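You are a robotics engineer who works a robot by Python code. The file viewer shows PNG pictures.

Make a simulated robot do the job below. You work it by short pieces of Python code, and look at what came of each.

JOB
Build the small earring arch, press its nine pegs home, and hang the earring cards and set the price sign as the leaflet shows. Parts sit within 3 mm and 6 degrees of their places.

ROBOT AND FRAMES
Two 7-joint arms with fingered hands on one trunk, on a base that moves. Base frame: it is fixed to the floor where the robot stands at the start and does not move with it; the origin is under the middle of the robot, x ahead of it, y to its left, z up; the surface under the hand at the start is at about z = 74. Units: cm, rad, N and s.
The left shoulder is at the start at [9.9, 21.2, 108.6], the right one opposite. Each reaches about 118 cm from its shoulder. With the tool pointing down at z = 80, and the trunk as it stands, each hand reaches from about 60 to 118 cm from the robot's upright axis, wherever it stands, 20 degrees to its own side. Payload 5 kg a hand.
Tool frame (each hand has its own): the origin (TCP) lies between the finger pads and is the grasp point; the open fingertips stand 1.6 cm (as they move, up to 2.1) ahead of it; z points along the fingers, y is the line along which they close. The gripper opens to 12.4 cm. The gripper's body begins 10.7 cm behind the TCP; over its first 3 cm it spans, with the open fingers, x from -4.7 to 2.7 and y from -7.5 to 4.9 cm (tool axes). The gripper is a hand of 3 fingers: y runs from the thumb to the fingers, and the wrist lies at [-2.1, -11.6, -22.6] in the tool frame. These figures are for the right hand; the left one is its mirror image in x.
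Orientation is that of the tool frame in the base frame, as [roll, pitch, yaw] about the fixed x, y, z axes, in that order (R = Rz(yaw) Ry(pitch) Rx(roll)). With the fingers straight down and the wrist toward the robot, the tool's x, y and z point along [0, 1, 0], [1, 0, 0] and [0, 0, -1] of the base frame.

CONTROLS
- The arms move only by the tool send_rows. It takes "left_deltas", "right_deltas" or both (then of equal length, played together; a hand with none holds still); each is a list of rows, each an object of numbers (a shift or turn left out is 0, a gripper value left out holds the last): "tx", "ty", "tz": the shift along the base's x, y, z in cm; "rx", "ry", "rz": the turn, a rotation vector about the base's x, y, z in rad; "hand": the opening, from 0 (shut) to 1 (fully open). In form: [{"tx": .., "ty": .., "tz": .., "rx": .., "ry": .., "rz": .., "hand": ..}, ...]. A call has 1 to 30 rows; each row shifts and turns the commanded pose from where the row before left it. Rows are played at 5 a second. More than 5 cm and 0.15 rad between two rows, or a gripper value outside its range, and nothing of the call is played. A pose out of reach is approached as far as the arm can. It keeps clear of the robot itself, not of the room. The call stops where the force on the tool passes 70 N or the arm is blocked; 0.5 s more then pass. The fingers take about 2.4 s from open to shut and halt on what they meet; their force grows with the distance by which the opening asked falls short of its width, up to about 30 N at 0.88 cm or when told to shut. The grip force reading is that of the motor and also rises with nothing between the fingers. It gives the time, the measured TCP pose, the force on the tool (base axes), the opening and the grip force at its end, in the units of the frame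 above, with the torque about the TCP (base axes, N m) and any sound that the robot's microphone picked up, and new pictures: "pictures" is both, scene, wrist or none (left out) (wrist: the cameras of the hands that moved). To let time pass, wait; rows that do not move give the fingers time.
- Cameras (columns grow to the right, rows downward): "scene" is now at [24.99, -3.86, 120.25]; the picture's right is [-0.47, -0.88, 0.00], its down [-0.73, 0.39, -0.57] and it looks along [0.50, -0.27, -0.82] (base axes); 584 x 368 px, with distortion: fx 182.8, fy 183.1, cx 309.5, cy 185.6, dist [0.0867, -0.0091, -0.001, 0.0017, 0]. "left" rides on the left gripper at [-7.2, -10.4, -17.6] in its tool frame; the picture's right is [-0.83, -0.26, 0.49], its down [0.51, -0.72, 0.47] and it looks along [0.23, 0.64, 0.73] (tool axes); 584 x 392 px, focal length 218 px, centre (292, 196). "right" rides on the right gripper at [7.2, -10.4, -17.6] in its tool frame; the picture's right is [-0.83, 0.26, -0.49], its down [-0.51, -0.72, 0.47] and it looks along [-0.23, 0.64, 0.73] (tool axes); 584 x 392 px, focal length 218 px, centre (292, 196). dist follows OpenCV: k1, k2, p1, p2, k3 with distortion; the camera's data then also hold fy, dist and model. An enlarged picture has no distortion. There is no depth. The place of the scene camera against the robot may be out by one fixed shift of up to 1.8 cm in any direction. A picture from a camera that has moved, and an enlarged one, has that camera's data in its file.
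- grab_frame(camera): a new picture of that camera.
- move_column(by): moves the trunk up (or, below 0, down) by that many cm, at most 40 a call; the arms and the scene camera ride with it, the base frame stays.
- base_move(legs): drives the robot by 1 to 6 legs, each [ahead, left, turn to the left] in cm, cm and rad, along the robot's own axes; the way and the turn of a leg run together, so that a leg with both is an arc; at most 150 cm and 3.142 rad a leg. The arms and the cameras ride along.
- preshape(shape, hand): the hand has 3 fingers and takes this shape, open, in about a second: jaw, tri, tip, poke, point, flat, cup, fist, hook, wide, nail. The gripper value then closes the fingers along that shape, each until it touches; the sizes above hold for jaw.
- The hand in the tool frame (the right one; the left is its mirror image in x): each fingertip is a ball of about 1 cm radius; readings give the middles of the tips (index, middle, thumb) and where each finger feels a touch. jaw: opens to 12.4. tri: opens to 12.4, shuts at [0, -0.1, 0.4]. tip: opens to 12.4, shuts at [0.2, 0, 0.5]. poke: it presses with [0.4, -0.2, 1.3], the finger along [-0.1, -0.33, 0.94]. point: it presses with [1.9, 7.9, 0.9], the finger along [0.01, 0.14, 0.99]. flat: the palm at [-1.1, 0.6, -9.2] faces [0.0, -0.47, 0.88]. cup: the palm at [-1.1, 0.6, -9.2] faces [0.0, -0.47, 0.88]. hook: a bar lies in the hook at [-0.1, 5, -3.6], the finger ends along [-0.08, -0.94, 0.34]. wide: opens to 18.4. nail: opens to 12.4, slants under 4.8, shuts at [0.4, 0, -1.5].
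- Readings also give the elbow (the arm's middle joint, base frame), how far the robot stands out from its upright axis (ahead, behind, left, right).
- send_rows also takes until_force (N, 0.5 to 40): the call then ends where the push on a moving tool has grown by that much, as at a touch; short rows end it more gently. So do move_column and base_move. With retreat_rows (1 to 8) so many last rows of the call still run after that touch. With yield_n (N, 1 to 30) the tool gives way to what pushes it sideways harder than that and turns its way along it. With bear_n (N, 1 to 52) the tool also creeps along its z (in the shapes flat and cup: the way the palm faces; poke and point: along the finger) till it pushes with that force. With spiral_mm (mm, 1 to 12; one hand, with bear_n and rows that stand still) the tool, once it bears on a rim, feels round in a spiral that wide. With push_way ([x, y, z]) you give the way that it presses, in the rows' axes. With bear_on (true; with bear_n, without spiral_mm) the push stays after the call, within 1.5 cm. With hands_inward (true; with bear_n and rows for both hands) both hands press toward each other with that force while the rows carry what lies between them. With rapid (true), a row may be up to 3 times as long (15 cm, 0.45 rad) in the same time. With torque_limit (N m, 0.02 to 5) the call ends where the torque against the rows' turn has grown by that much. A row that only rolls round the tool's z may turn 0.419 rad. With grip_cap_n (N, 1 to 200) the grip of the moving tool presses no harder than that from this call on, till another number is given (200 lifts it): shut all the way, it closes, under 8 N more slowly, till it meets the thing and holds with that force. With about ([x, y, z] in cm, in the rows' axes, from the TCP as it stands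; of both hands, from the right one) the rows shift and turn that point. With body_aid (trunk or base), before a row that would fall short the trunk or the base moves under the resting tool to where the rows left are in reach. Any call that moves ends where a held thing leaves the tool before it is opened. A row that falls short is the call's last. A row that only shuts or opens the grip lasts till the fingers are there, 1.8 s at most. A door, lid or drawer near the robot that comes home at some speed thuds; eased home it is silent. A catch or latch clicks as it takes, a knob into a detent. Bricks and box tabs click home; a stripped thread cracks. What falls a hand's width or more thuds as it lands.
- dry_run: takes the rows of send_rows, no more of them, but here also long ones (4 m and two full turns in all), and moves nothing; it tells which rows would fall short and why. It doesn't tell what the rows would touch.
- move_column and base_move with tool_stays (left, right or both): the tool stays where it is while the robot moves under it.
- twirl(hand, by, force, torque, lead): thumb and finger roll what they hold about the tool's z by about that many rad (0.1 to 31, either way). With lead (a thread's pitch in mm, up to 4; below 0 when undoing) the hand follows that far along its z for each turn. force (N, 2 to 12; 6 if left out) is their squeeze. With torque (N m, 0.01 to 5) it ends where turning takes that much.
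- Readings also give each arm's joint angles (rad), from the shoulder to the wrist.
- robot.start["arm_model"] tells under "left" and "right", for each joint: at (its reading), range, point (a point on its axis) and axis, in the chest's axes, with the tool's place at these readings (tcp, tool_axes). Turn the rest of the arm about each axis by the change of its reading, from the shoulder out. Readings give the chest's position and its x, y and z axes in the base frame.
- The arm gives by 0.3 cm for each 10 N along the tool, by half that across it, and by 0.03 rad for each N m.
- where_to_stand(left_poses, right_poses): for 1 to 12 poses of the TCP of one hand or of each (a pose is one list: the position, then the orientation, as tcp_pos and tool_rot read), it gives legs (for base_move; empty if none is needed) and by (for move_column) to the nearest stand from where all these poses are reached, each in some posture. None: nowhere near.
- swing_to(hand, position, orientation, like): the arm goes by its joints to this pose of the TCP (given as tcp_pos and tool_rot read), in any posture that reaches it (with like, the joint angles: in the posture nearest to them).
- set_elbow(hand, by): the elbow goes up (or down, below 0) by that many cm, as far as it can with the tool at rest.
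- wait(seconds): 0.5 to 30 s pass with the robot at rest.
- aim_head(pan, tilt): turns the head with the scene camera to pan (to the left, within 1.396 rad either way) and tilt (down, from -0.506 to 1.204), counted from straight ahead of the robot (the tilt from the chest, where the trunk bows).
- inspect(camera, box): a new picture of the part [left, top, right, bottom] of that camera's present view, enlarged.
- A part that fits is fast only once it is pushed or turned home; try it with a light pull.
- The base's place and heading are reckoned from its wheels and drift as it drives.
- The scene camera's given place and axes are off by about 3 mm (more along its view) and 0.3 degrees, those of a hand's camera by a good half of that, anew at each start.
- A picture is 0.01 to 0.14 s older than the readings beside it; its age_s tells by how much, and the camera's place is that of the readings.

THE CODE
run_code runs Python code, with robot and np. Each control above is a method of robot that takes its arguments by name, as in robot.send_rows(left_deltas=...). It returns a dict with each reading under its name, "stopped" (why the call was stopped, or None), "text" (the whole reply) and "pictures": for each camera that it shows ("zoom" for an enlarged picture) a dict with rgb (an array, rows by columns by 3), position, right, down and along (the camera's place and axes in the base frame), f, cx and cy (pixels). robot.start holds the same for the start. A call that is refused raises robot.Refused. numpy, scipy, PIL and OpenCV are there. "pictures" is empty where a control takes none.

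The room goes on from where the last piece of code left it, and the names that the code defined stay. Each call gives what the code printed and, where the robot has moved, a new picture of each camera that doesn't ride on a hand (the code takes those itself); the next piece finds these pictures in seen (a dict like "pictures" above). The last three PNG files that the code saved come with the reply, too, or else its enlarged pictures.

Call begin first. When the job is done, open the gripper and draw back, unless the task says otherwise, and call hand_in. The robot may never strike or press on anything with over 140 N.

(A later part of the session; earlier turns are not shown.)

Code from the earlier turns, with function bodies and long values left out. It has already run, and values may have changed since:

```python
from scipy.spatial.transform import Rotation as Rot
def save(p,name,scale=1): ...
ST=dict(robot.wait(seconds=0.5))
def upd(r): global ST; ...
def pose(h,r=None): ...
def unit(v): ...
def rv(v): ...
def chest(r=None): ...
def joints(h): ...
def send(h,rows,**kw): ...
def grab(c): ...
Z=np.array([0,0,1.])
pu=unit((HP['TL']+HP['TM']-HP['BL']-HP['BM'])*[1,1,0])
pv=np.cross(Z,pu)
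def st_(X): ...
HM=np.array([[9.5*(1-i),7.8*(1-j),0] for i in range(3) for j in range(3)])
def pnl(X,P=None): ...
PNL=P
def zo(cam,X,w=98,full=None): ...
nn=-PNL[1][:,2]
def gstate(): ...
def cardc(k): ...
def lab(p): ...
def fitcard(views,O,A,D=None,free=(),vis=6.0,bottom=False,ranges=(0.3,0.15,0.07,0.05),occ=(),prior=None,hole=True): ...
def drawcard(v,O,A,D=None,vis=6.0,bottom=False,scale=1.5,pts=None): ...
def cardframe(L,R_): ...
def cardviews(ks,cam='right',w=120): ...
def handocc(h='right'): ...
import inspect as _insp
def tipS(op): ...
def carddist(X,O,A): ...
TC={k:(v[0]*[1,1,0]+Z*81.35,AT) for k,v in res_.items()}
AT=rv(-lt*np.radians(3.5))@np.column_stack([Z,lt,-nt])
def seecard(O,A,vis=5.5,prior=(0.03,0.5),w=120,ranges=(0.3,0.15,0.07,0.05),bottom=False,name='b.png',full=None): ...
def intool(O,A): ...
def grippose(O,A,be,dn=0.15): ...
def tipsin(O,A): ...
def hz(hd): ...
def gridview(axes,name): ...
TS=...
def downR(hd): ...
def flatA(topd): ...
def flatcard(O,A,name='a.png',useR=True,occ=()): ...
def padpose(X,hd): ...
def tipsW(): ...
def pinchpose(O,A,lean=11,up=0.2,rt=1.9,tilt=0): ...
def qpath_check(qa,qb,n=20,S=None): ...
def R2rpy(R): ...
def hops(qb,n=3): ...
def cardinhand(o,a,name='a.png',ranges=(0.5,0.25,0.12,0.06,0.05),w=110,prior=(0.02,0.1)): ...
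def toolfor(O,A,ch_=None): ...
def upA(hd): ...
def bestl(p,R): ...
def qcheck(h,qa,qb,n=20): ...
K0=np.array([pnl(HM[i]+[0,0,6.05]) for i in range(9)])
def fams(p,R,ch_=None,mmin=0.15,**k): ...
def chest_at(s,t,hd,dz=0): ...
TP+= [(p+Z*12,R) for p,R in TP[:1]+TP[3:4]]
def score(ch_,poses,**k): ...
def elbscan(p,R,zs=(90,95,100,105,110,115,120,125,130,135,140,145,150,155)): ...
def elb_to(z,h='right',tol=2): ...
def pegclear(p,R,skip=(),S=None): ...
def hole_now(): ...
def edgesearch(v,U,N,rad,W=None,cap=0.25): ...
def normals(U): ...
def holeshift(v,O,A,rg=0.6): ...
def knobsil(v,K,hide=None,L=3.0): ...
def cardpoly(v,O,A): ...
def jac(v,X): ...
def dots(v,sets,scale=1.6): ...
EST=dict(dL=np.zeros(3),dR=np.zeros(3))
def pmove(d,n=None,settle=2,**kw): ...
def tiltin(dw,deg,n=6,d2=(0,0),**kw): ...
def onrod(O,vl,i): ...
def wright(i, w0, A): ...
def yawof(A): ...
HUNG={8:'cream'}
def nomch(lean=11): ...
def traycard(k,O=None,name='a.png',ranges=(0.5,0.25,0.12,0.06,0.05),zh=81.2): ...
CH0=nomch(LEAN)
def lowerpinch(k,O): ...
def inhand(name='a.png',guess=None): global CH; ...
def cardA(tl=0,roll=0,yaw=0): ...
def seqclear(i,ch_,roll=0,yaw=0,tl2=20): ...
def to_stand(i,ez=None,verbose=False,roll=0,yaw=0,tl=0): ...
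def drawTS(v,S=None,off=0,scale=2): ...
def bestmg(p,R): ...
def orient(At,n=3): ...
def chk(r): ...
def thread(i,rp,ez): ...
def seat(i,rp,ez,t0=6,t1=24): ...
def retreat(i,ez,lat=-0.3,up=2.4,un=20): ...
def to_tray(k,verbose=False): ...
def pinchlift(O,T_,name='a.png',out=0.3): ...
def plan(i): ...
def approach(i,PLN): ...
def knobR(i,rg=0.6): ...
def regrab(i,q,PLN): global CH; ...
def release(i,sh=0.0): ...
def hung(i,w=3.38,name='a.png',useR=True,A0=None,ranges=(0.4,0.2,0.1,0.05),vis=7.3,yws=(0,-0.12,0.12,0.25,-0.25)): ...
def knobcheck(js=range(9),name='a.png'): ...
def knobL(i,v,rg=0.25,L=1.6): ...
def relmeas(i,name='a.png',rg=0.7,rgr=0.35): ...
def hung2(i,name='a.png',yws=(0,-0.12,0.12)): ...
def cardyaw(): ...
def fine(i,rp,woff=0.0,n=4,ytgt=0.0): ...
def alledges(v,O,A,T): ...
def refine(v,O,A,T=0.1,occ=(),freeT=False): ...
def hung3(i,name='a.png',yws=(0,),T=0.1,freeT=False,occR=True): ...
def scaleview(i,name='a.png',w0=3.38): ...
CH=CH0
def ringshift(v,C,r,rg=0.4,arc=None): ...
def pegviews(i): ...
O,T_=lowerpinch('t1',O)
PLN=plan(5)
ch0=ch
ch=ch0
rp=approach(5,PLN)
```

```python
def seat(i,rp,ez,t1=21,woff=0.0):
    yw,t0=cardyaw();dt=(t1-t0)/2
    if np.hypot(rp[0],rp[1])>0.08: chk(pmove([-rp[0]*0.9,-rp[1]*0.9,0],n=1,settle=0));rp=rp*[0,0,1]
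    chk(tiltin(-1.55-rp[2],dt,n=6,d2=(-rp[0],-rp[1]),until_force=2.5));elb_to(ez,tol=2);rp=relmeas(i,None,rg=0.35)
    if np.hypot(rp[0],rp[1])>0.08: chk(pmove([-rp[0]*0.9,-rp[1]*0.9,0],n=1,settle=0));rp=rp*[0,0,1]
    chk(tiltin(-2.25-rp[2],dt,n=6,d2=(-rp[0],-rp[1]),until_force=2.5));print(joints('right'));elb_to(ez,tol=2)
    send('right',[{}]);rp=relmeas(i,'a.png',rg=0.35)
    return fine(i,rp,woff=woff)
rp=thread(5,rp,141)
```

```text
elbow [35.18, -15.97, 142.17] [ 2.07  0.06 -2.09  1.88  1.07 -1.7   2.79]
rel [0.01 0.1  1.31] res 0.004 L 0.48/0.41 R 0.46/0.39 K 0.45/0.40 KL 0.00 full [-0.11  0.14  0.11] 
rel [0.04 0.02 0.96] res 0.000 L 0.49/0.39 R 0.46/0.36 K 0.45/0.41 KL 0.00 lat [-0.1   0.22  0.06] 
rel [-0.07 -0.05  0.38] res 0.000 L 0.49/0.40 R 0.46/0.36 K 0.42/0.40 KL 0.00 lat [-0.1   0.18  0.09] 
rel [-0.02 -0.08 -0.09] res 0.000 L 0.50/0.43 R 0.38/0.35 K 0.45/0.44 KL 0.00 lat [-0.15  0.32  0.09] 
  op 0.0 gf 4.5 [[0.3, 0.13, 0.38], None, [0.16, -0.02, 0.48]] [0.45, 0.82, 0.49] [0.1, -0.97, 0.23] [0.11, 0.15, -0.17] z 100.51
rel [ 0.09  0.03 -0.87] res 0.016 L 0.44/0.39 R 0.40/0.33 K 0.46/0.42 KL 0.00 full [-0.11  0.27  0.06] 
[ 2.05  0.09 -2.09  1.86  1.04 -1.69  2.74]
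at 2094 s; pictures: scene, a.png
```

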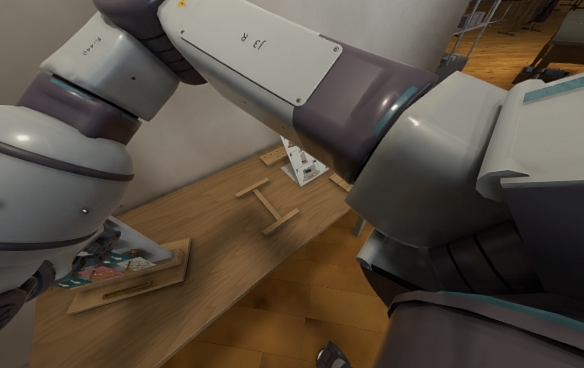

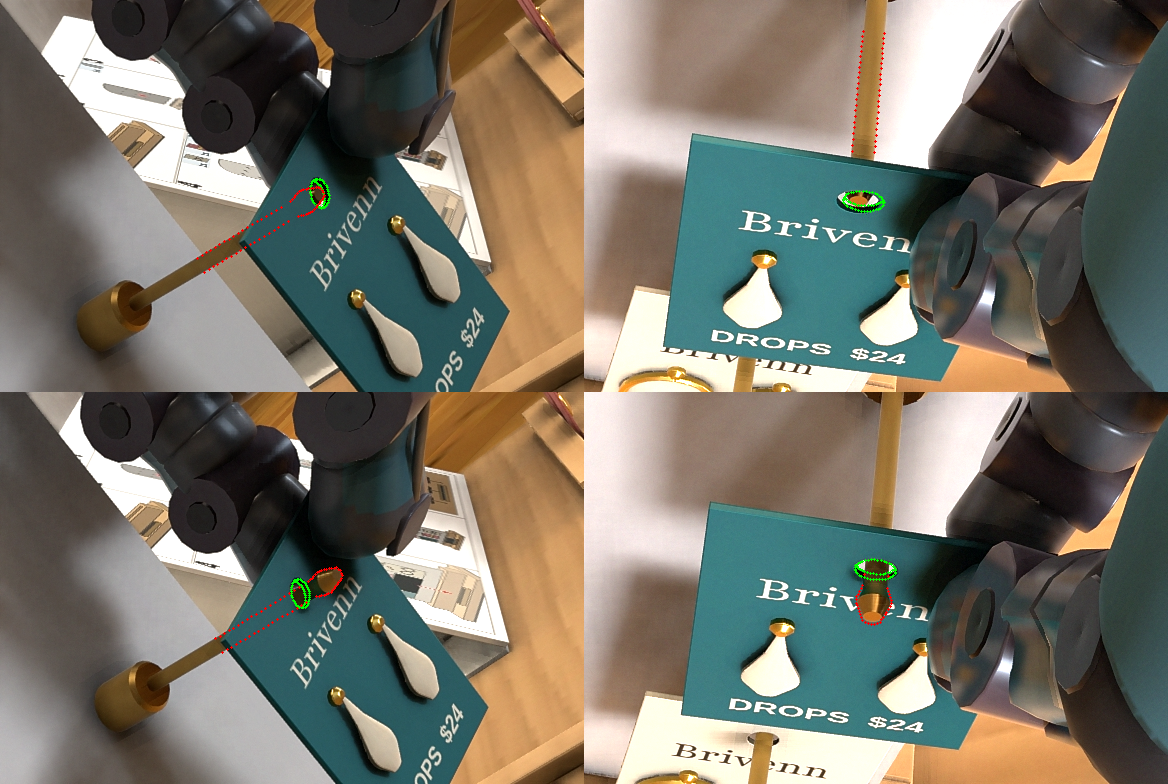

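```python
_rel=relmeas
def relmeas(i,name='a.png',rg=0.7,rgr=0.42):
    global CH
    rp=_rel(i,name,rg,rgr)
    O,A=hole_now();pp,RR=pose('right');H=K0[i]+EST['dR']+PNL[1]@rp;d=(H-O)*0.5
    CH=(CH[0]+RR.T@d,CH[1]);EST['dL']=EST['dL']-d
    return rp
rp=relmeas(5,None,rg=0.3)
rp=seat(5,rp,141,t1=PLN[2])
```

```text
rel [ 0.09  0.03 -0.87] res 0.018 L 0.44/0.38 R 0.40/0.34 K 0.46/0.41 KL 0.00 full [-0.11  0.26  0.06] 
elbow [35.21, -15.28, 141.14] [ 2.05  0.04 -2.13  1.85  0.98 -1.77  2.8 ]
rel [ 0.04  0.04 -1.68] res 0.008 L 0.45/0.39 R 0.40/0.34 K 0.48/0.43 KL 0.46 full [-0.1   0.06  0.09] 
[ 2.04 -0.01 -2.19  1.84  0.93 -1.85  2.84]
elbow [35.13, -12.8, 140.75] [ 2.04 -0.01 -2.19  1.84  0.93 -1.85  2.84]
rel [ 0.03 -0.01 -2.1 ] res 0.003 L 0.45/0.39 R 0.39/0.33 K 0.49/0.44 KL 0.45 full [-0.11  0.06  0.08] 
rel [ 0.04  0.   -2.1 ] res 0.008 L 0.44/0.41 R 0.39/0.33 K 0.49/0.45 KL 0.46 full [-0.06  0.03  0.04] 
rel [-0.1  -0.05 -2.82] res 0.012 L 0.38/0.32 R 0.36/0.30 K 0.48/0.45 KL 0.47 full [ 0.03  0.09 -0.04] 
[ 2.02  0.02 -2.16  1.84  0.89 -1.87  2.81] (1.91, 0.48) w 3.23 aim 3.27
at 2099 s; pictures: scene, a.png, c.png
```

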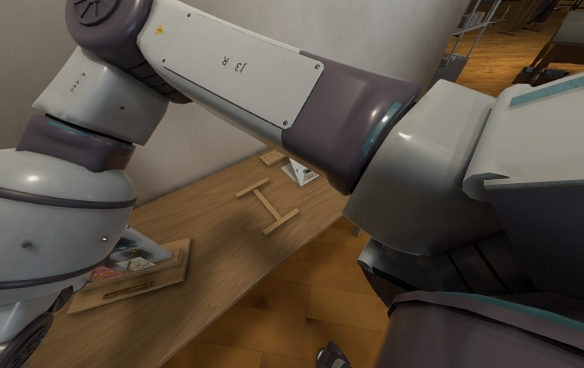

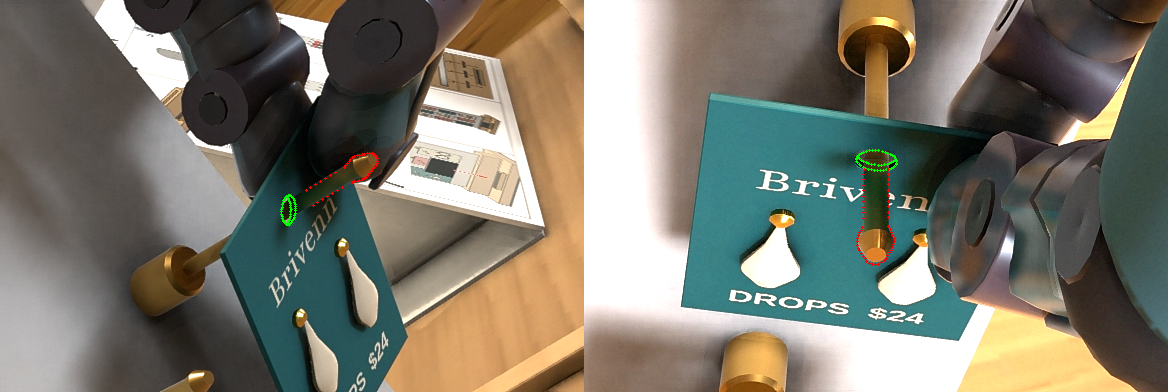

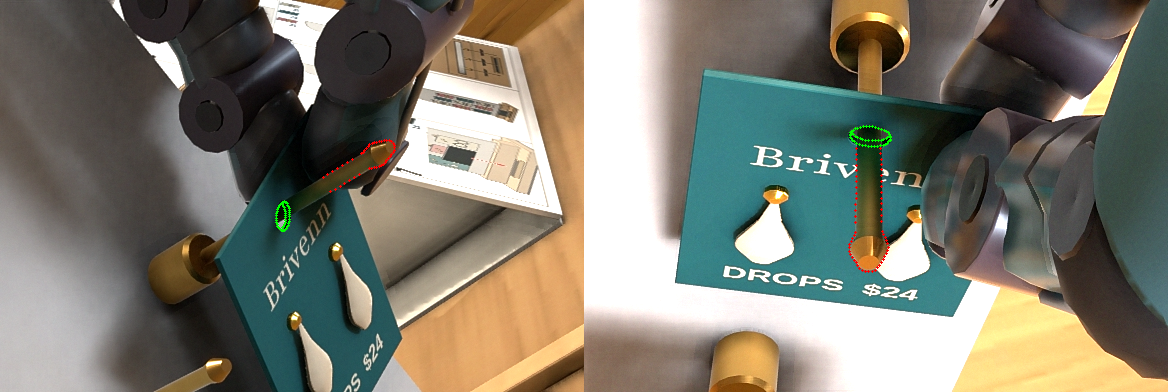

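```python
q,A=release(5)
```

```text
card 5 up -0.21 left -0.11 w 3.24 yaw -3.8 pitch -0.3 roll -1.6 0.0026 128
two views: [-0.17 -0.03  3.27] res 0.001 left only [-0.15  0.01  3.29] yaw L -3.8 R -3.8 109 knobs 0.49 0.47
tips [[1.03, -2.39, -1.83], [-0.2, -2.07, 1.57]]
at 2104 s; pictures: scene, b.png
```

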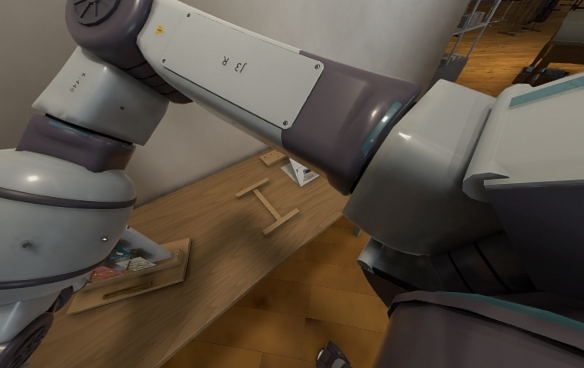

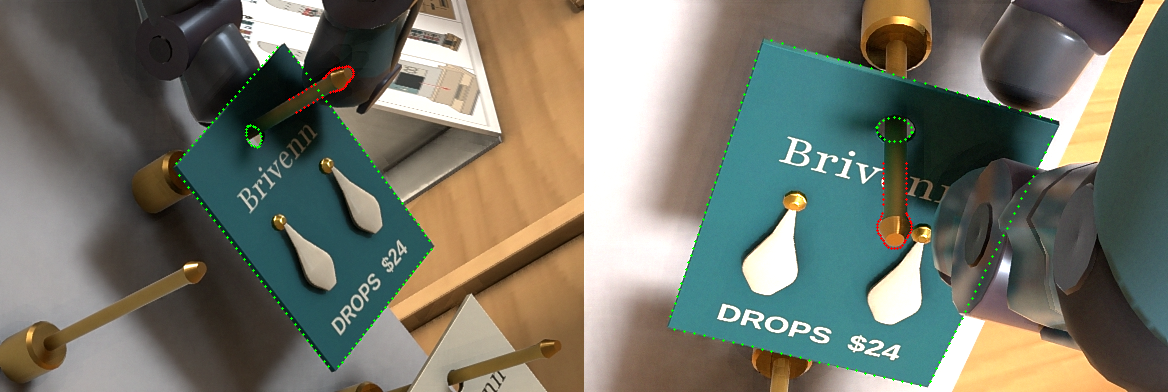

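```python
def redo(i,q,A,ez,woff=0.0):
    T_=((tipsW()[[0,2]]-K0[i]-EST['dR'])@PNL[1]).mean(0)+[0,0,6.05]
    d=np.array([q[0]+0.3,q[1]-1.9,3.38])-T_;print('centre by',d.round(2))
    if np.linalg.norm(d)>0.12: chk(pmove(d,n=2,settle=1))
    elb_to(ez,tol=2.5)
    r=send('right',[{'hand':0.0},{},{},{}],grip_cap_n=12);gstate();inhand('a.png');EST['dL']=-EST['dR']
    rp=relmeas(i,None,rg=0.45);print(cardyaw())
    rp=fine(i,rp,woff=woff);return release(i)
q,A=redo(5,q,A,141,woff=0.06)
```

```text
centre by [-0.06  0.35  0.09]
elbow [35.54, -13.81, 139.49] [ 2.01  0.01 -2.16  1.83  0.89 -1.87  2.81]
  op 0.02 gf 12.4 [[0.27, -0.15, 0.45], None, [0.07, -0.22, 0.4]] [0.42, 0.51, 0.48] [-0.13, -1.03, 0.26] [-0.31, -0.06, -0.04] z 100.26
inhand [ 1.72 -0.68  0.97] [ 0.19  0.09 -0.98] [-0.24 -0.96 -0.13] 0.0032 103 slide -0.20 pinch [ 0.33 -1.7   0.06] gf 12.4
rel [-0.13 -0.07 -2.55] res 0.004 L 0.38/0.32 R 0.35/0.30 K 0.44/0.38 KL 0.47 full [ 0.01 -0.02 -0.  ] 
(2.643525182490264, 19.891496528089124)
yaw now (-0.05186760140514446, 20.317859722879252)
rel [-0.12  0.01 -2.53] res 0.006 L 0.40/0.33 R 0.33/0.32 K 0.45/0.40 KL 0.47 full [-0.06 -0.04  0.07] 
rel [ 0.02  0.03 -2.64] res 0.010 L 0.42/0.36 R 0.37/0.31 K 0.44/0.42 KL 0.46 full [-0.12  0.07  0.08] 
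rel [ 0.07  0.05 -2.73] res 0.008 L 0.40/0.35 R 0.35/0.32 K 0.43/0.42 KL 0.46 full [-0.04  0.01  0.03] 
[ 2.    0.   -2.15  1.8   0.92 -1.9   2.81] (1.41, 0.63) w 3.32 aim 3.34
card 5 up -0.23 left -0.04 w 3.40 yaw -1.6 pitch 0.4 roll 1.9 0.0043 125
two views: [-0.18  0.09  3.49] res 0.004 left only [-0.21  0.02  3.44] yaw L -1.6 R -1.4 109 knobs 0.49 0.44
tips [[1.27, -2.26, -1.95], [-0.09, -1.6, 1.19]]
at 2115 s; pictures: scene, a.png, c.png, b.png
```

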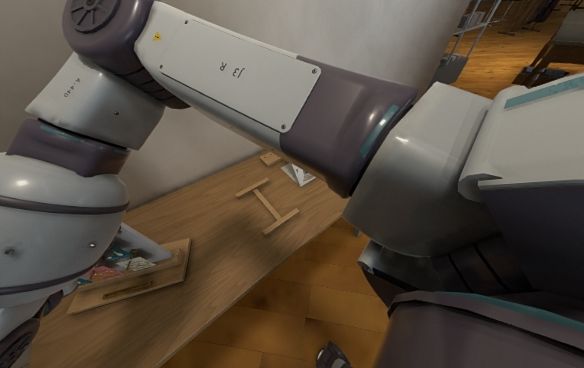

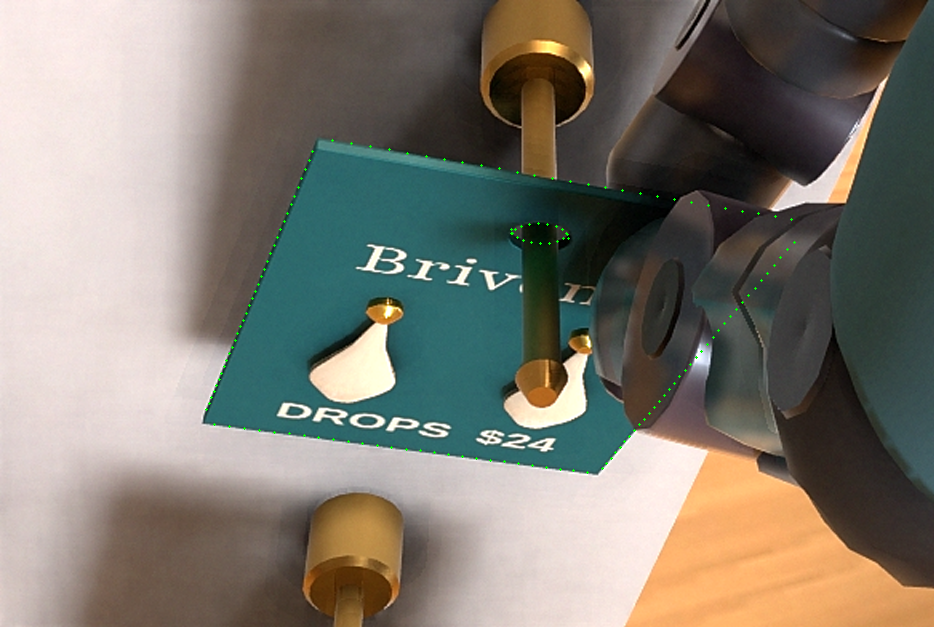

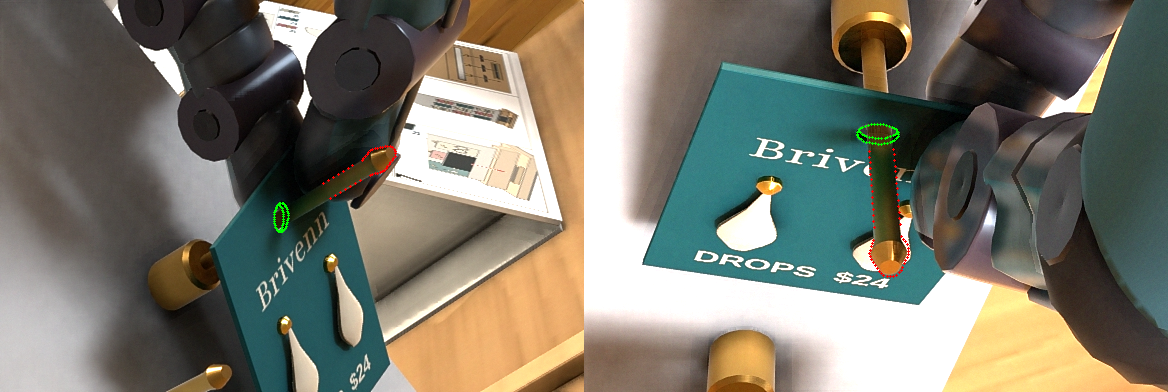

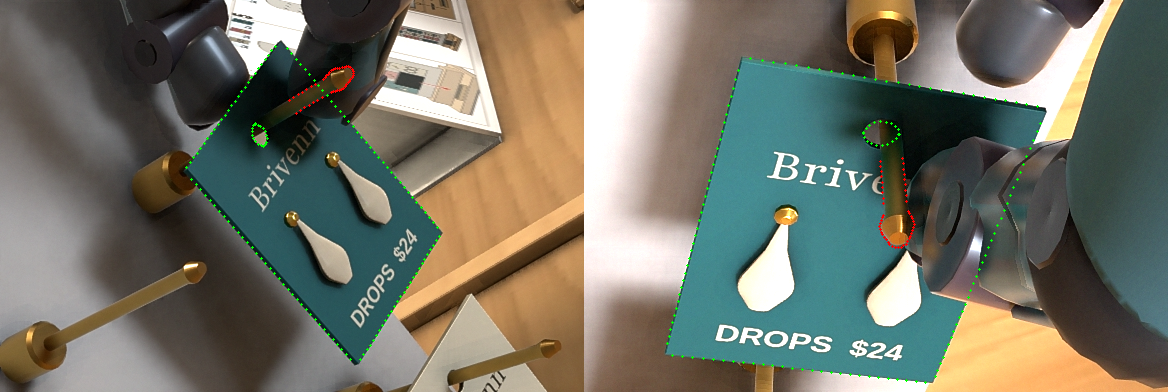

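```python
q,A=redo(5,q,A,141,woff=0.0)
```

```text
centre by [-0.35  0.02  0.23]
elbow [35.29, -13.2, 138.77] [ 2.   -0.   -2.15  1.8   0.91 -1.9   2.82]
  op 0.0 gf 11.5 [[0.21, 0.08, 0.53], None, [0.1, -0.01, 0.43]] [0.45, 0.76, 0.47] [-0.01, -0.67, 0.24] [0.33, 0.09, -0.21] z 100.2
inhand [1.44 0.66 3.71] [ 0.24  0.18 -0.95] [-0.23 -0.94 -0.24] 0.0005 97 slide -4.85 pinch [ 2.79 -1.62  1.66] gf 11.5
rel [-1.91 -0.18 -4.45] res 0.092 L 0.29/0.24 R 0.27/0.25 K 0.41/0.37 KL 0.47 full [-0.26 -0.22  0.28] POOR
Traceback (most recent call last):
  File "code370", line 1, in <module>
    q,A=redo(5,q,A,141,woff=0.0)
        ~~~~^^^^^^^^^^^^^^^^^^^^
  File "code369", line 7, in redo
    rp=relmeas(i,None,rg=0.45);print(cardyaw())
  File "code367", line 4, in relmeas
    rp=_rel(i,name,rg,rgr)
  File "code351", line 35, in relmeas
    if not good: save(EST['im'],'a.png');raise RuntimeError('poor fit')
                                         ^^^^^^^^^^^^^^^^^^^^^^^^^^^^^^
RuntimeError: poor fit
at 2118 s; pictures: scene, a.png
```

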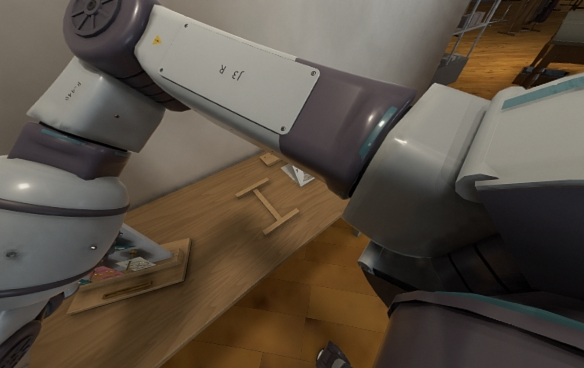

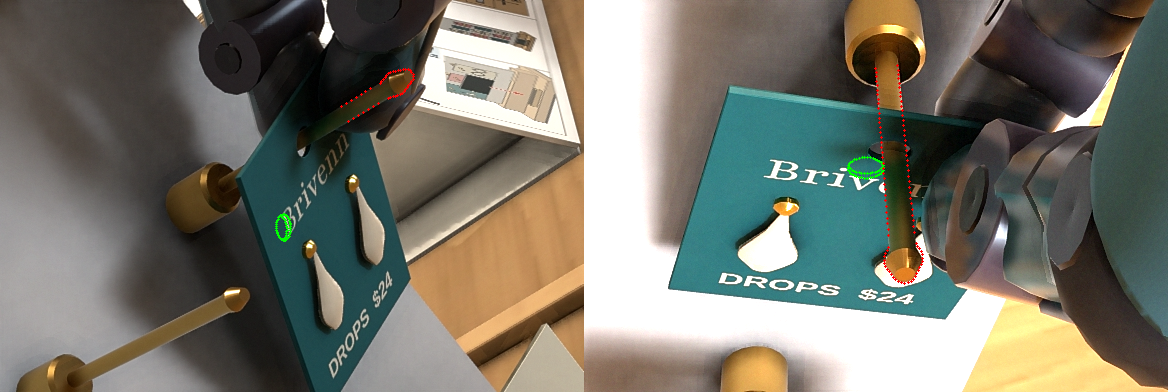

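```python
def inhand(name='a.png',guess=None):
    global CH
    pp,RR=pose('right');F=np.array(ST['right_fingertips']);b=unit(F[0]-F[2]);m=(F[0]+F[2])/2
    b=unit(b*0.5+unit([0.21,0.97,0.11])*0.5)
    up=unit(CH0[1][:,0]-b*(CH0[1][:,0]@b));a=np.column_stack([up,np.cross(-b,up),-b]);o=m+a@[-0.2,1.85,0]
    full=grab('right');v=zo('right',pp+RR@(o-a[:,0]*2.2),w=110,full=full)
    occ=[(pp+RR@x[:3],x[3]+0.15) for x in TS[14:20]];best=None
    inits=[(o,a)]+[(o+a@d,a@rv(w)) for d,w in [((0,0,0.15),(0.07,0,0)),((0,0,-0.15),(-0.07,0,0)),((0,0,0),(0,0.06,0)),((0,0,0),(0,-0.06,0)),((0.25,0,0),(0,0,0)),((-0.25,0,0),(0,0,0)),((0,0.2,0),(0,0,0.04)),((0,-0.2,0),(0,0,-0.04))]]+([guess] if guess else [])
    for o_,a_ in inits:
        O,A,D,e,ni=fitcard([v],pp+RR@o_,RR@a_,vis=7.3,bottom=True,occ=occ,prior=(0.05,0.15),ranges=(0.3,0.15,0.07,0.05))
        o1,a1=RR.T@(O-pp),RR.T@A;d=RR.T@unit(O-v['position']);t=((m-o1)@a1[:,2])/(d@a1[:,2])
        if abs(t)<0.7 and (best is None or ni>best[0]): best=(ni,e,O,A,o1+d*t*0.4,a1,t)
    ni,e,O,A,o1,a1,t=best
    if name: save(drawcard(v,O,A,vis=7.3,bottom=True,scale=1.6),name)
    print('inhand',o1.round(2),a1[:,0].round(2),a1[:,2].round(2),round(e,4),ni,'slide %.2f'%t,'pinch',(a1.T@(m-o1)).round(2),'gf',ST['right_grip_force']);CH=(o1,a1)
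    if ni<92: raise RuntimeError('weak in-hand fit')
inhand('a.png');EST['dL']=-EST['dR']
rp=relmeas(5,None,rg=0.45);print(cardyaw())
rp=fine(5,rp);q,A=release(5)
```

```text
inhand [ 1.64 -0.43  1.3 ] [ 0.09  0.13 -0.99] [-0.33 -0.93 -0.16] 0.0171 57 slide -0.59 pinch [ 0.87 -1.54  0.17] gf 11.5
Traceback (most recent call last):
  File "code371", line 17, in <module>
    inhand('a.png');EST['dL']=-EST['dR']
    ~~~~~~^^^^^^^^^
  File "code371", line 16, in inhand
    if ni<92: raise RuntimeError('weak in-hand fit')
              ^^^^^^^^^^^^^^^^^^^^^^^^^^^^^^^^^^^^^^
RuntimeError: weak in-hand fit
at 2118 s; pictures: a.png
```

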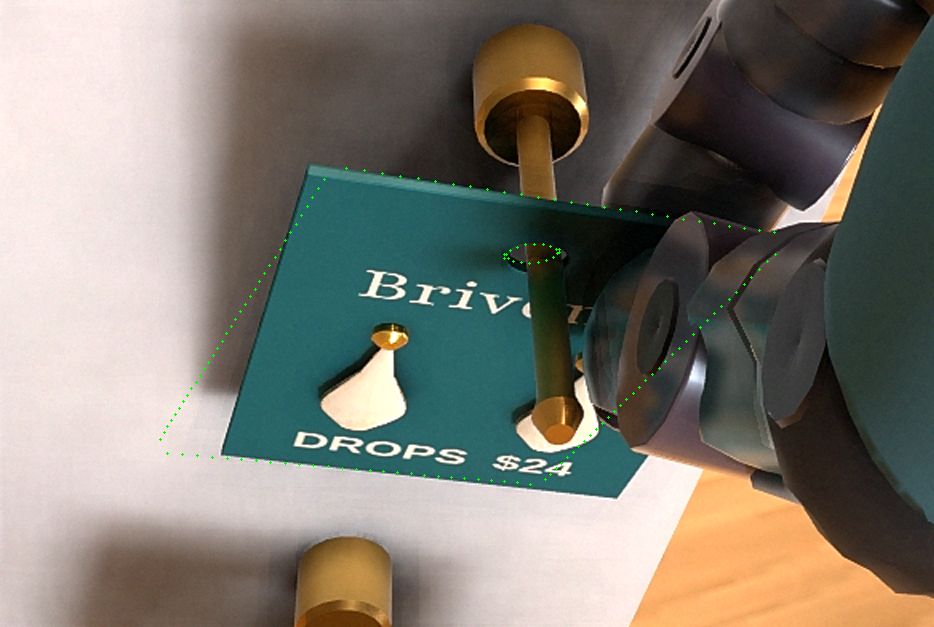

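```python
src=_insp.getsource(inhand).replace("((0,-0.2,0),(0,0,-0.04))]]","((0,-0.2,0),(0,0,-0.04))]+[((u_,l_,0),(0,0,r_)) for r_ in (-0.18,-0.11,0.11,0.18) for u_,l_ in((0,0),(-0.25,-0.2))]]")
exec(src)
inhand('a.png');EST['dL']=-EST['dR']
print(np.degrees(Rot.from_matrix(PNL[1].T@hole_now()[1]).as_rotvec()))
rp=relmeas(5,'b.png',rg=0.45);print(cardyaw())
```

```text
inhand [ 1.64 -0.5   1.15] [ 0.23  0.08 -0.97] [-0.24 -0.96 -0.14] 0.0032 106 slide 0.25 pinch [ 0.48 -1.64 -0.07] gf 11.5
[ -0.23 -20.26   2.97]
rel [-0.03  0.08 -2.66] res 0.000 L 0.42/0.36 R 0.36/0.35 K 0.45/0.39 KL 0.47 full [ 0.    0.02 -0.01] 
(-0.740918129688048, 20.25954887019773)
at 2118 s; pictures: a.png, b.png
```

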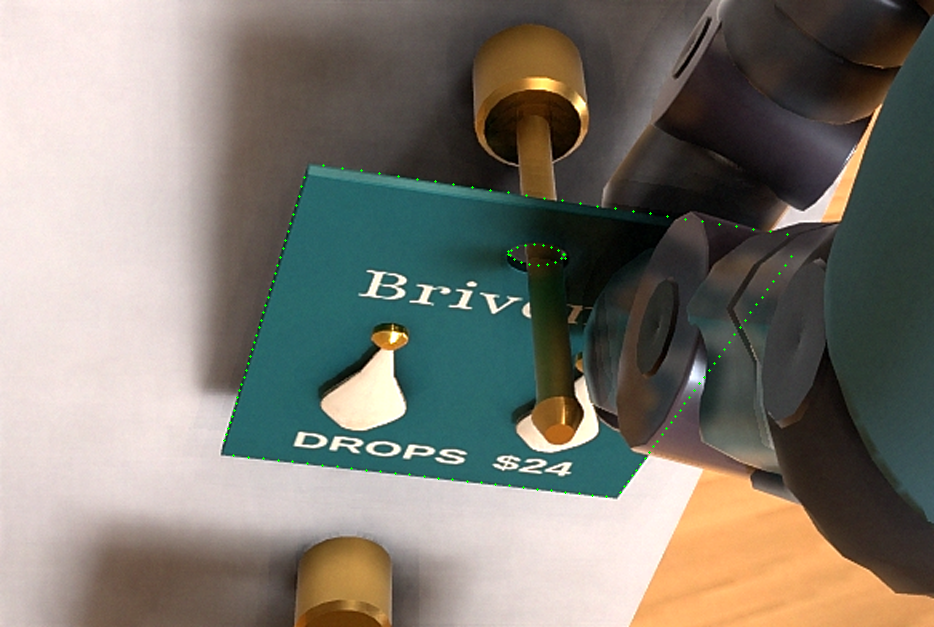

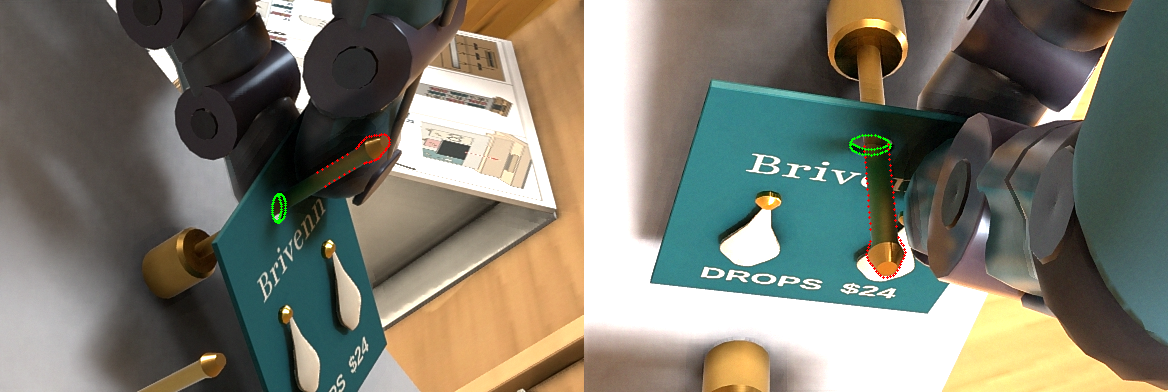

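```python
rp=fine(5,rp);q,A=release(5)
```

```text
rel [-0.03 -0.06 -2.64] res 0.007 L 0.37/0.31 R 0.37/0.31 K 0.45/0.37 KL 0.48 full [ 0.09  0.09 -0.11] 
rel [-0.02  0.06 -2.81] res 0.037 L 0.40/0.34 R 0.34/0.33 K 0.46/0.40 KL 0.46 full [ 0.16  0.03 -0.15] 
[ 2.   -0.   -2.15  1.8   0.91 -1.9   2.81] (1.35, 1.0) w 3.24 aim 3.28
card 5 up -0.20 left -0.05 w 3.26 yaw -3.1 pitch 0.6 roll 0.2 0.0046 123
two views: [-0.14  0.04  3.3 ] res 0.035 left only [-0.18  0.01  3.31] yaw L -3.1 R -3.0 108 knobs 0.49 0.47
tips [[0.97, -1.85, -1.41], [-0.32, -1.52, 1.87]]
at 2124 s; pictures: scene, c.png, b.png
```

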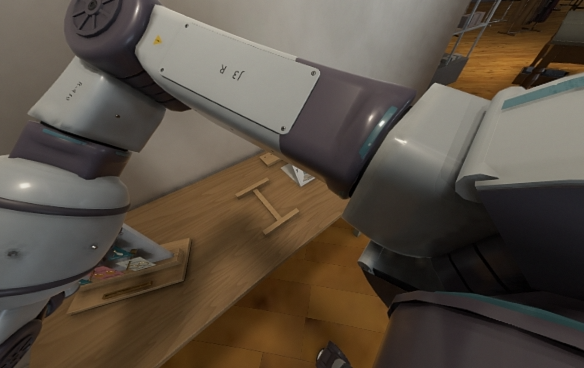

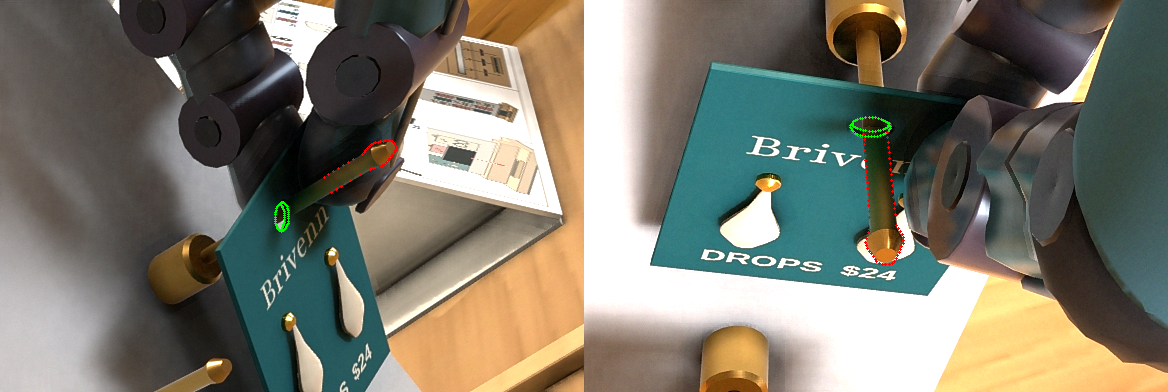

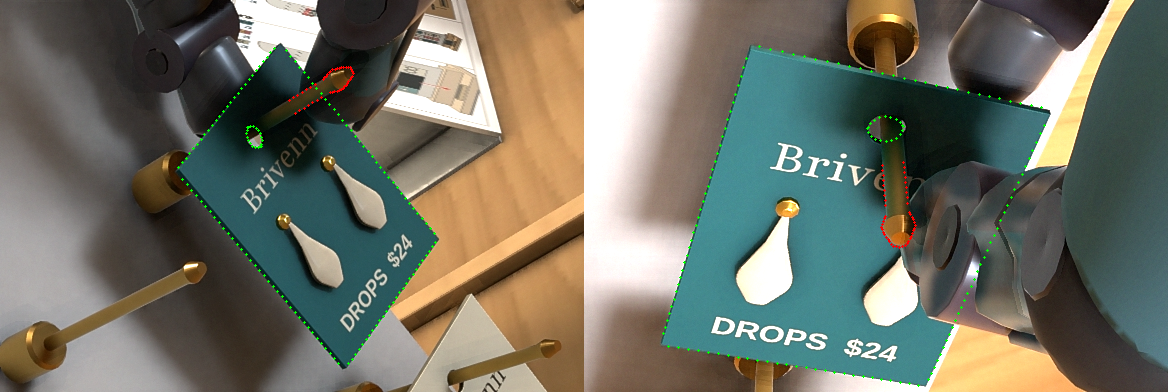

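```python
def tipsP(i): return (tipsW()[[0,2]]-K0[i]-EST['dR'])@PNL[1]+[0,0,6.05]
def square(i,q,A,lim=2.2):
    yw=yawof(A)
    if abs(yw)<=lim: return q,A
    if yw<0:
        T_=tipsP(i);chk(pmove([0.15-T_[1,0],-2.0-T_[1,1],0],n=2,settle=0));send('right',[{'hand':0.075},{},{}]);T_=tipsP(i)
        gap=T_[1,2]-1.05-(q[2]+0.05-2.0*np.sin(np.radians(yw)));sg=-1
    else:
        T_=tipsP(i);chk(pmove([0.5-T_[0,0],-2.2-T_[0,1],0],n=2,settle=1));T_=tipsP(i)
        gap=(q[2]-0.05-2.2*np.sin(np.radians(yw)))-T_[0,2]-1.0;sg=1
    print('tips',T_.round(2).tolist(),'gap',round(gap,2));tot=0
    for k in range(8):
        st=max(gap-0.22,0.08) if k==0 else 0.09
        pp,RR=pose('right')
        if sg<0 and pegclear(pp-EST['dR']+nn*st,RR,skip=(i,))[1]<0.05: print('no room');break
        pmove([0,0,sg*st],n=2,until_force=2.5);tot+=st;upd(robot.wait(seconds=0.8))
        O,A,vl=hung(i,name=None,A0=A,yws=(0,))
        if sg*yawof(A)<1.3: break
    pmove([0,0,-sg*0.3],n=2);send('right',[{'hand':0.11},{}]);upd(robot.wait(seconds=1))
    q,A=hung2(i,'b.png');print(tipsP(i).round(2).tolist());return q,A
q,A=square(5,q,A)
```

```text
tips [[1.37, -2.63, 2.2], [0.27, -2.04, 5.16]] gap 0.65
card 5 up -0.22 left -0.09 w 3.24 yaw 2.9 pitch -0.3 roll 0.4 0.0039 130
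card 5 up -0.24 left -0.13 w 3.22 yaw 2.5 pitch -0.1 roll 0.3 0.0032 137
two views: [-0.16  0.02  3.29] res 0.043 left only [-0.2   0.02  3.32] yaw L 2.5 R 2.6 114 knobs 0.48 0.49
[[1.58, -2.51, 1.86], [0.24, -1.98, 5.01]]
at 2131 s; pictures: scene, b.png
```

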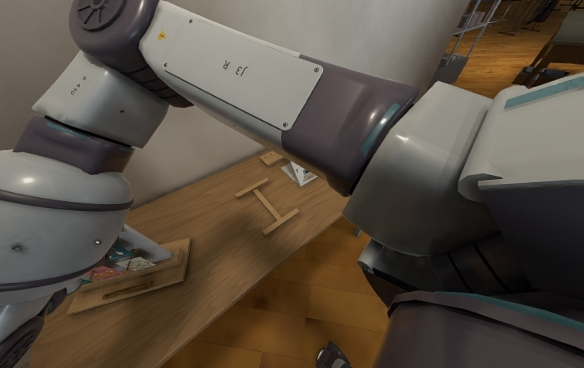

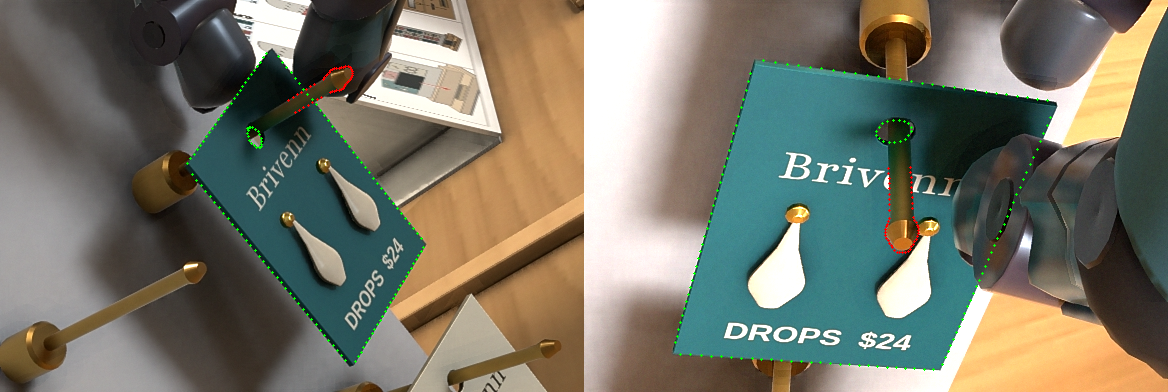

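```python
exec(_insp.getsource(square).replace("gap-0.22","gap-0.45"))
retreat(5,141,lat=0,up=1.6,un=15);HUNG[5]='teal';upd(robot.wait(seconds=0.5));q,A=hung2(5,'c.png')
to_tray('c0');O,A=traycard('c0',name='b.png');O,T_=lowerpinch('c0',O)
```

```text
[(1.89, 1.32), (1.82, 1.42), (1.82, 3.49), (4.38, 9.37)]
every row is in reach
[ 1.98  0.02 -1.96  1.9   1.09 -1.89  2.82]
card 5 up -0.27 left -0.17 w 3.18 yaw 2.5 pitch -0.1 roll 0.3 0.0041 133
two views: [-0.17  0.03  3.32] res 0.025 left only [-0.2   0.02  3.33] yaw L 2.5 R 3.0 138 knobs 0.46 0.50
elbow [-0.9, -57.02, 106.72] [ 0.49  0.97 -0.36  2.11  0.58 -1.18  0.88]
[-0.71  0.83  0.8   1.86  1.19 -0.61  0.1 ]
c0 [-20.01 -40.06  84.14] [-18.32 -40.72  81.2 ] rot [3.4 0.1 0.1] 0.0047 29
c0 [-20.37 -40.    83.8 ] [-18.7  -40.64  81.2 ] rot [ 0.5 -5.3  0.9] 0.0004 52
[[0.28, -2.41, -2.16], [0.08, -1.87, 1.48]]
at 2160 s; pictures: scene, c.png, b.png, a.png
```

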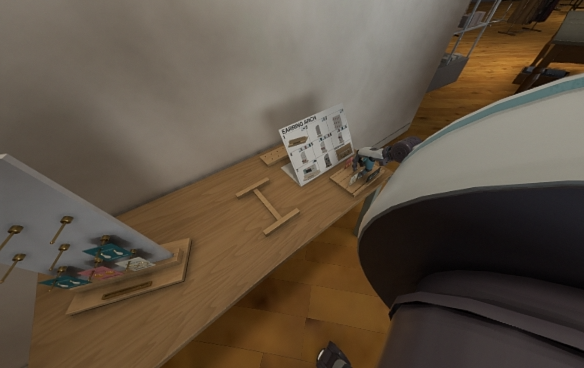

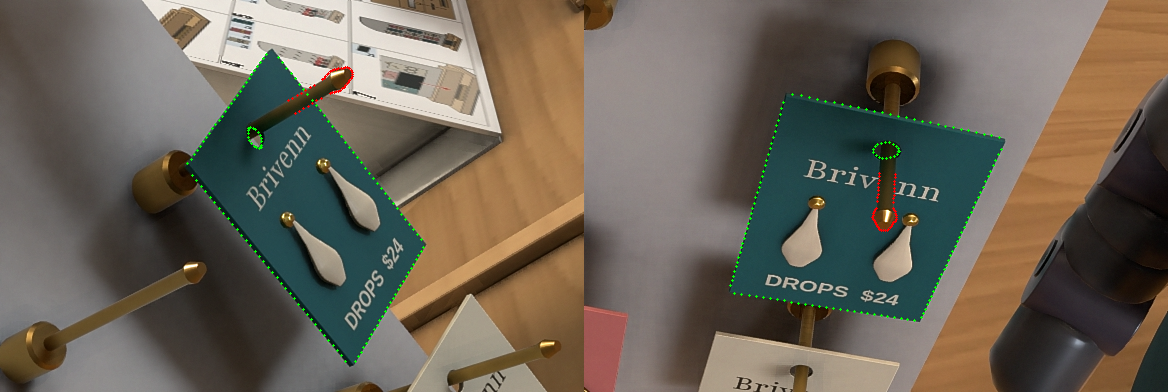

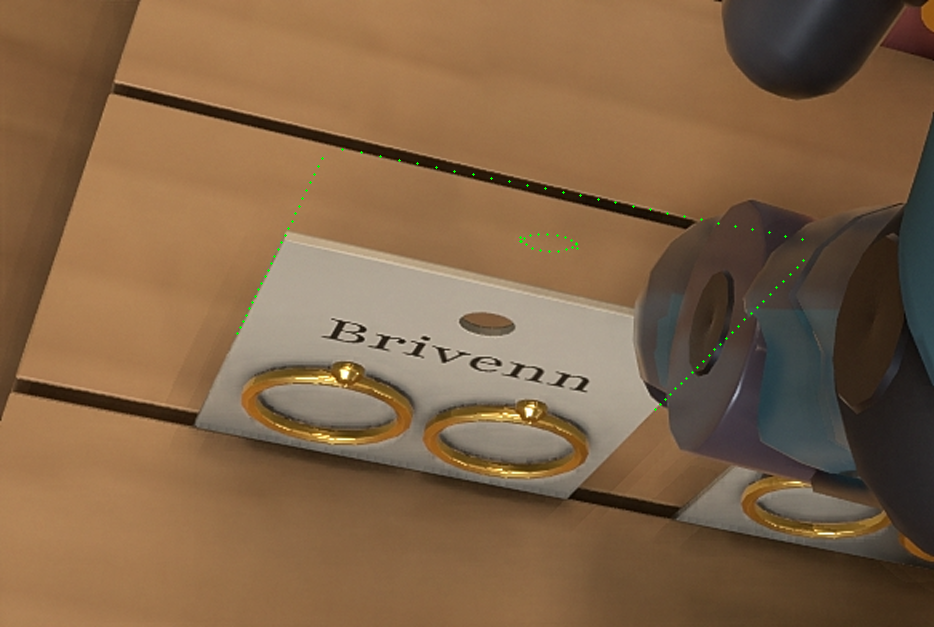

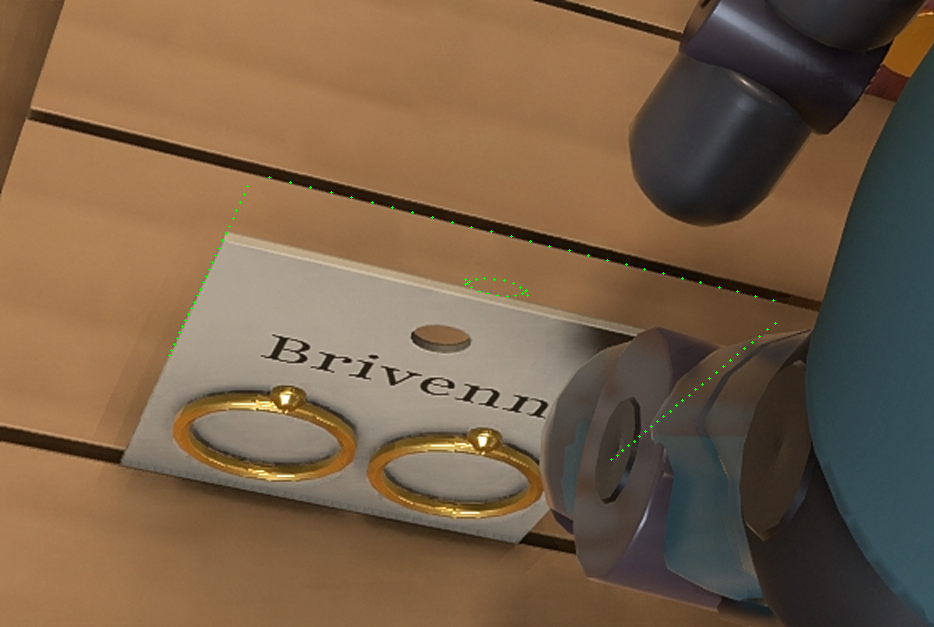

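```python
def traycard(k,O=None,name='a.png',ranges=(0.3,0.15,0.07,0.05),zh=81.2):
    O0=TC[k][0] if O is None else O;full=grab('right');v=zo('right',O0-Z*1.5,w=110,full=full);best=None
    for ds in (0,-0.3,-0.6,-0.9,0.3):
        for dt in (0,-0.3,0.3):
            O,A,D,e,ni=fitcard([v],O0+pu*ds+pv*dt,AT,vis=5.3,occ=handocc(),prior=(0.05,1.0),ranges=ranges)
            if abs(O[2]-zh)<0.5 and (best is None or ni>best[0]): best=(ni,O,A,e)
    ni,O,A,e=best;d=unit(O-v['position']);O2=O+d*(zh-O[2])/d[2]
    if name: save(drawcard(v,O,A,vis=5.3,scale=1.6),name)
    print(k,st_(O).round(2),st_(O2).round(2),'rot',np.degrees(Rot.from_matrix(AT.T@A).as_rotvec()).round(1),round(e,4),ni)
    if ni<58: raise RuntimeError('weak tray fit')
    return (O+O2)/2,A
O,A=traycard('c0',name='b.png');print(tipsin(O,AT).round(2));gstate()
```

```text
c0 [-19.61 -40.08  81.36] [-19.52 -40.11  81.2 ] rot [ 1.  -0.3  0. ] 0.0028 69
[[ 1.5  -2.64 -2.26]
 [ 1.3  -2.1   1.38]]
  op 1.53 gf 0.2 None [0.15, 1.79, 0.55] [0.02, -1.89, 0.44] [-0.1, -0.01, 0.24] z 83.18
at 2160 s; pictures: b.png
```

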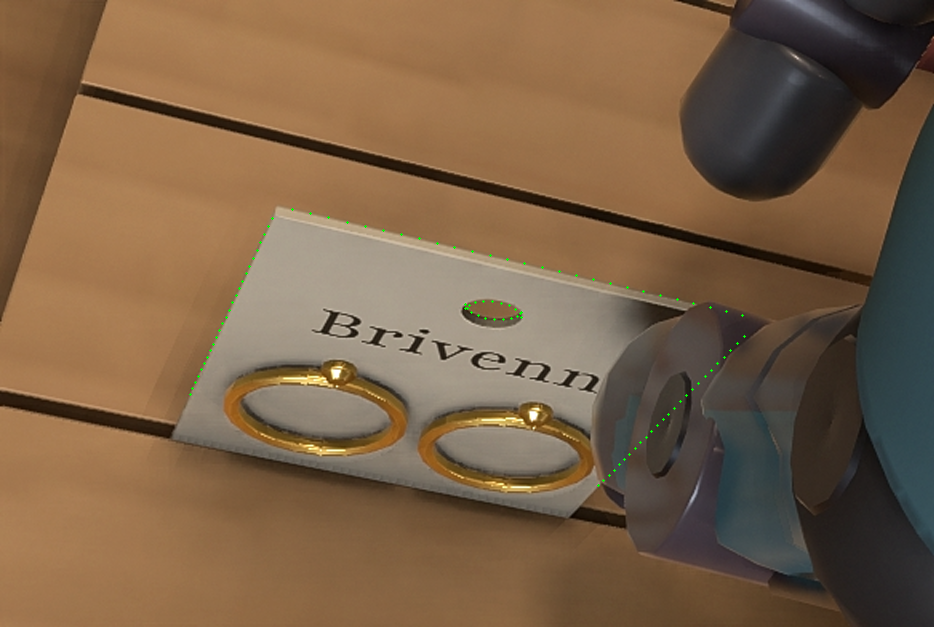

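```python
O,T_=lowerpinch('c0',O)
import shutil;shutil.copy('a.png','b.png')
pinchlift(O,T_);PLN=plan(4)
```

```text
c0 [-19.7  -40.03  81.27] [-19.66 -40.05  81.2 ] rot [ 1.6  3.6 -0.7] 0.0029 65
[[0.22, -2.19, -1.98], [0.02, -1.67, 1.66]]
  op 0.0 gf 12.1 [[0.12, 0.24, 0.51], None, [0.17, 0.16, 0.33]] [0.27, 0.86, 0.48] [0.01, -0.66, 0.25] [1.26, -0.52, 0.4] z 81.77
  op 0.0 gf 5.0 [[0.15, 0.08, 0.4], None, [0.25, 0.1, 0.41]] [0.3, 0.8, 0.51] [0.17, -0.97, 0.28] [-0.04, -0.11, -0.37] z 92.95
inhand [ 2.03 -0.47  0.9 ] [ 0.18  0.12 -0.98] [-0.16 -0.98 -0.14] 0.003 117 slide 0.06 pinch [ 0.21 -1.89 -0.02] gf 5.0
plan 4 roll -1.5 yaw 0 tilt 21 pegs 0.79 panel 0.64 margin (0.23, 140)
at 2169 s; pictures: scene, b.png, a.png
```

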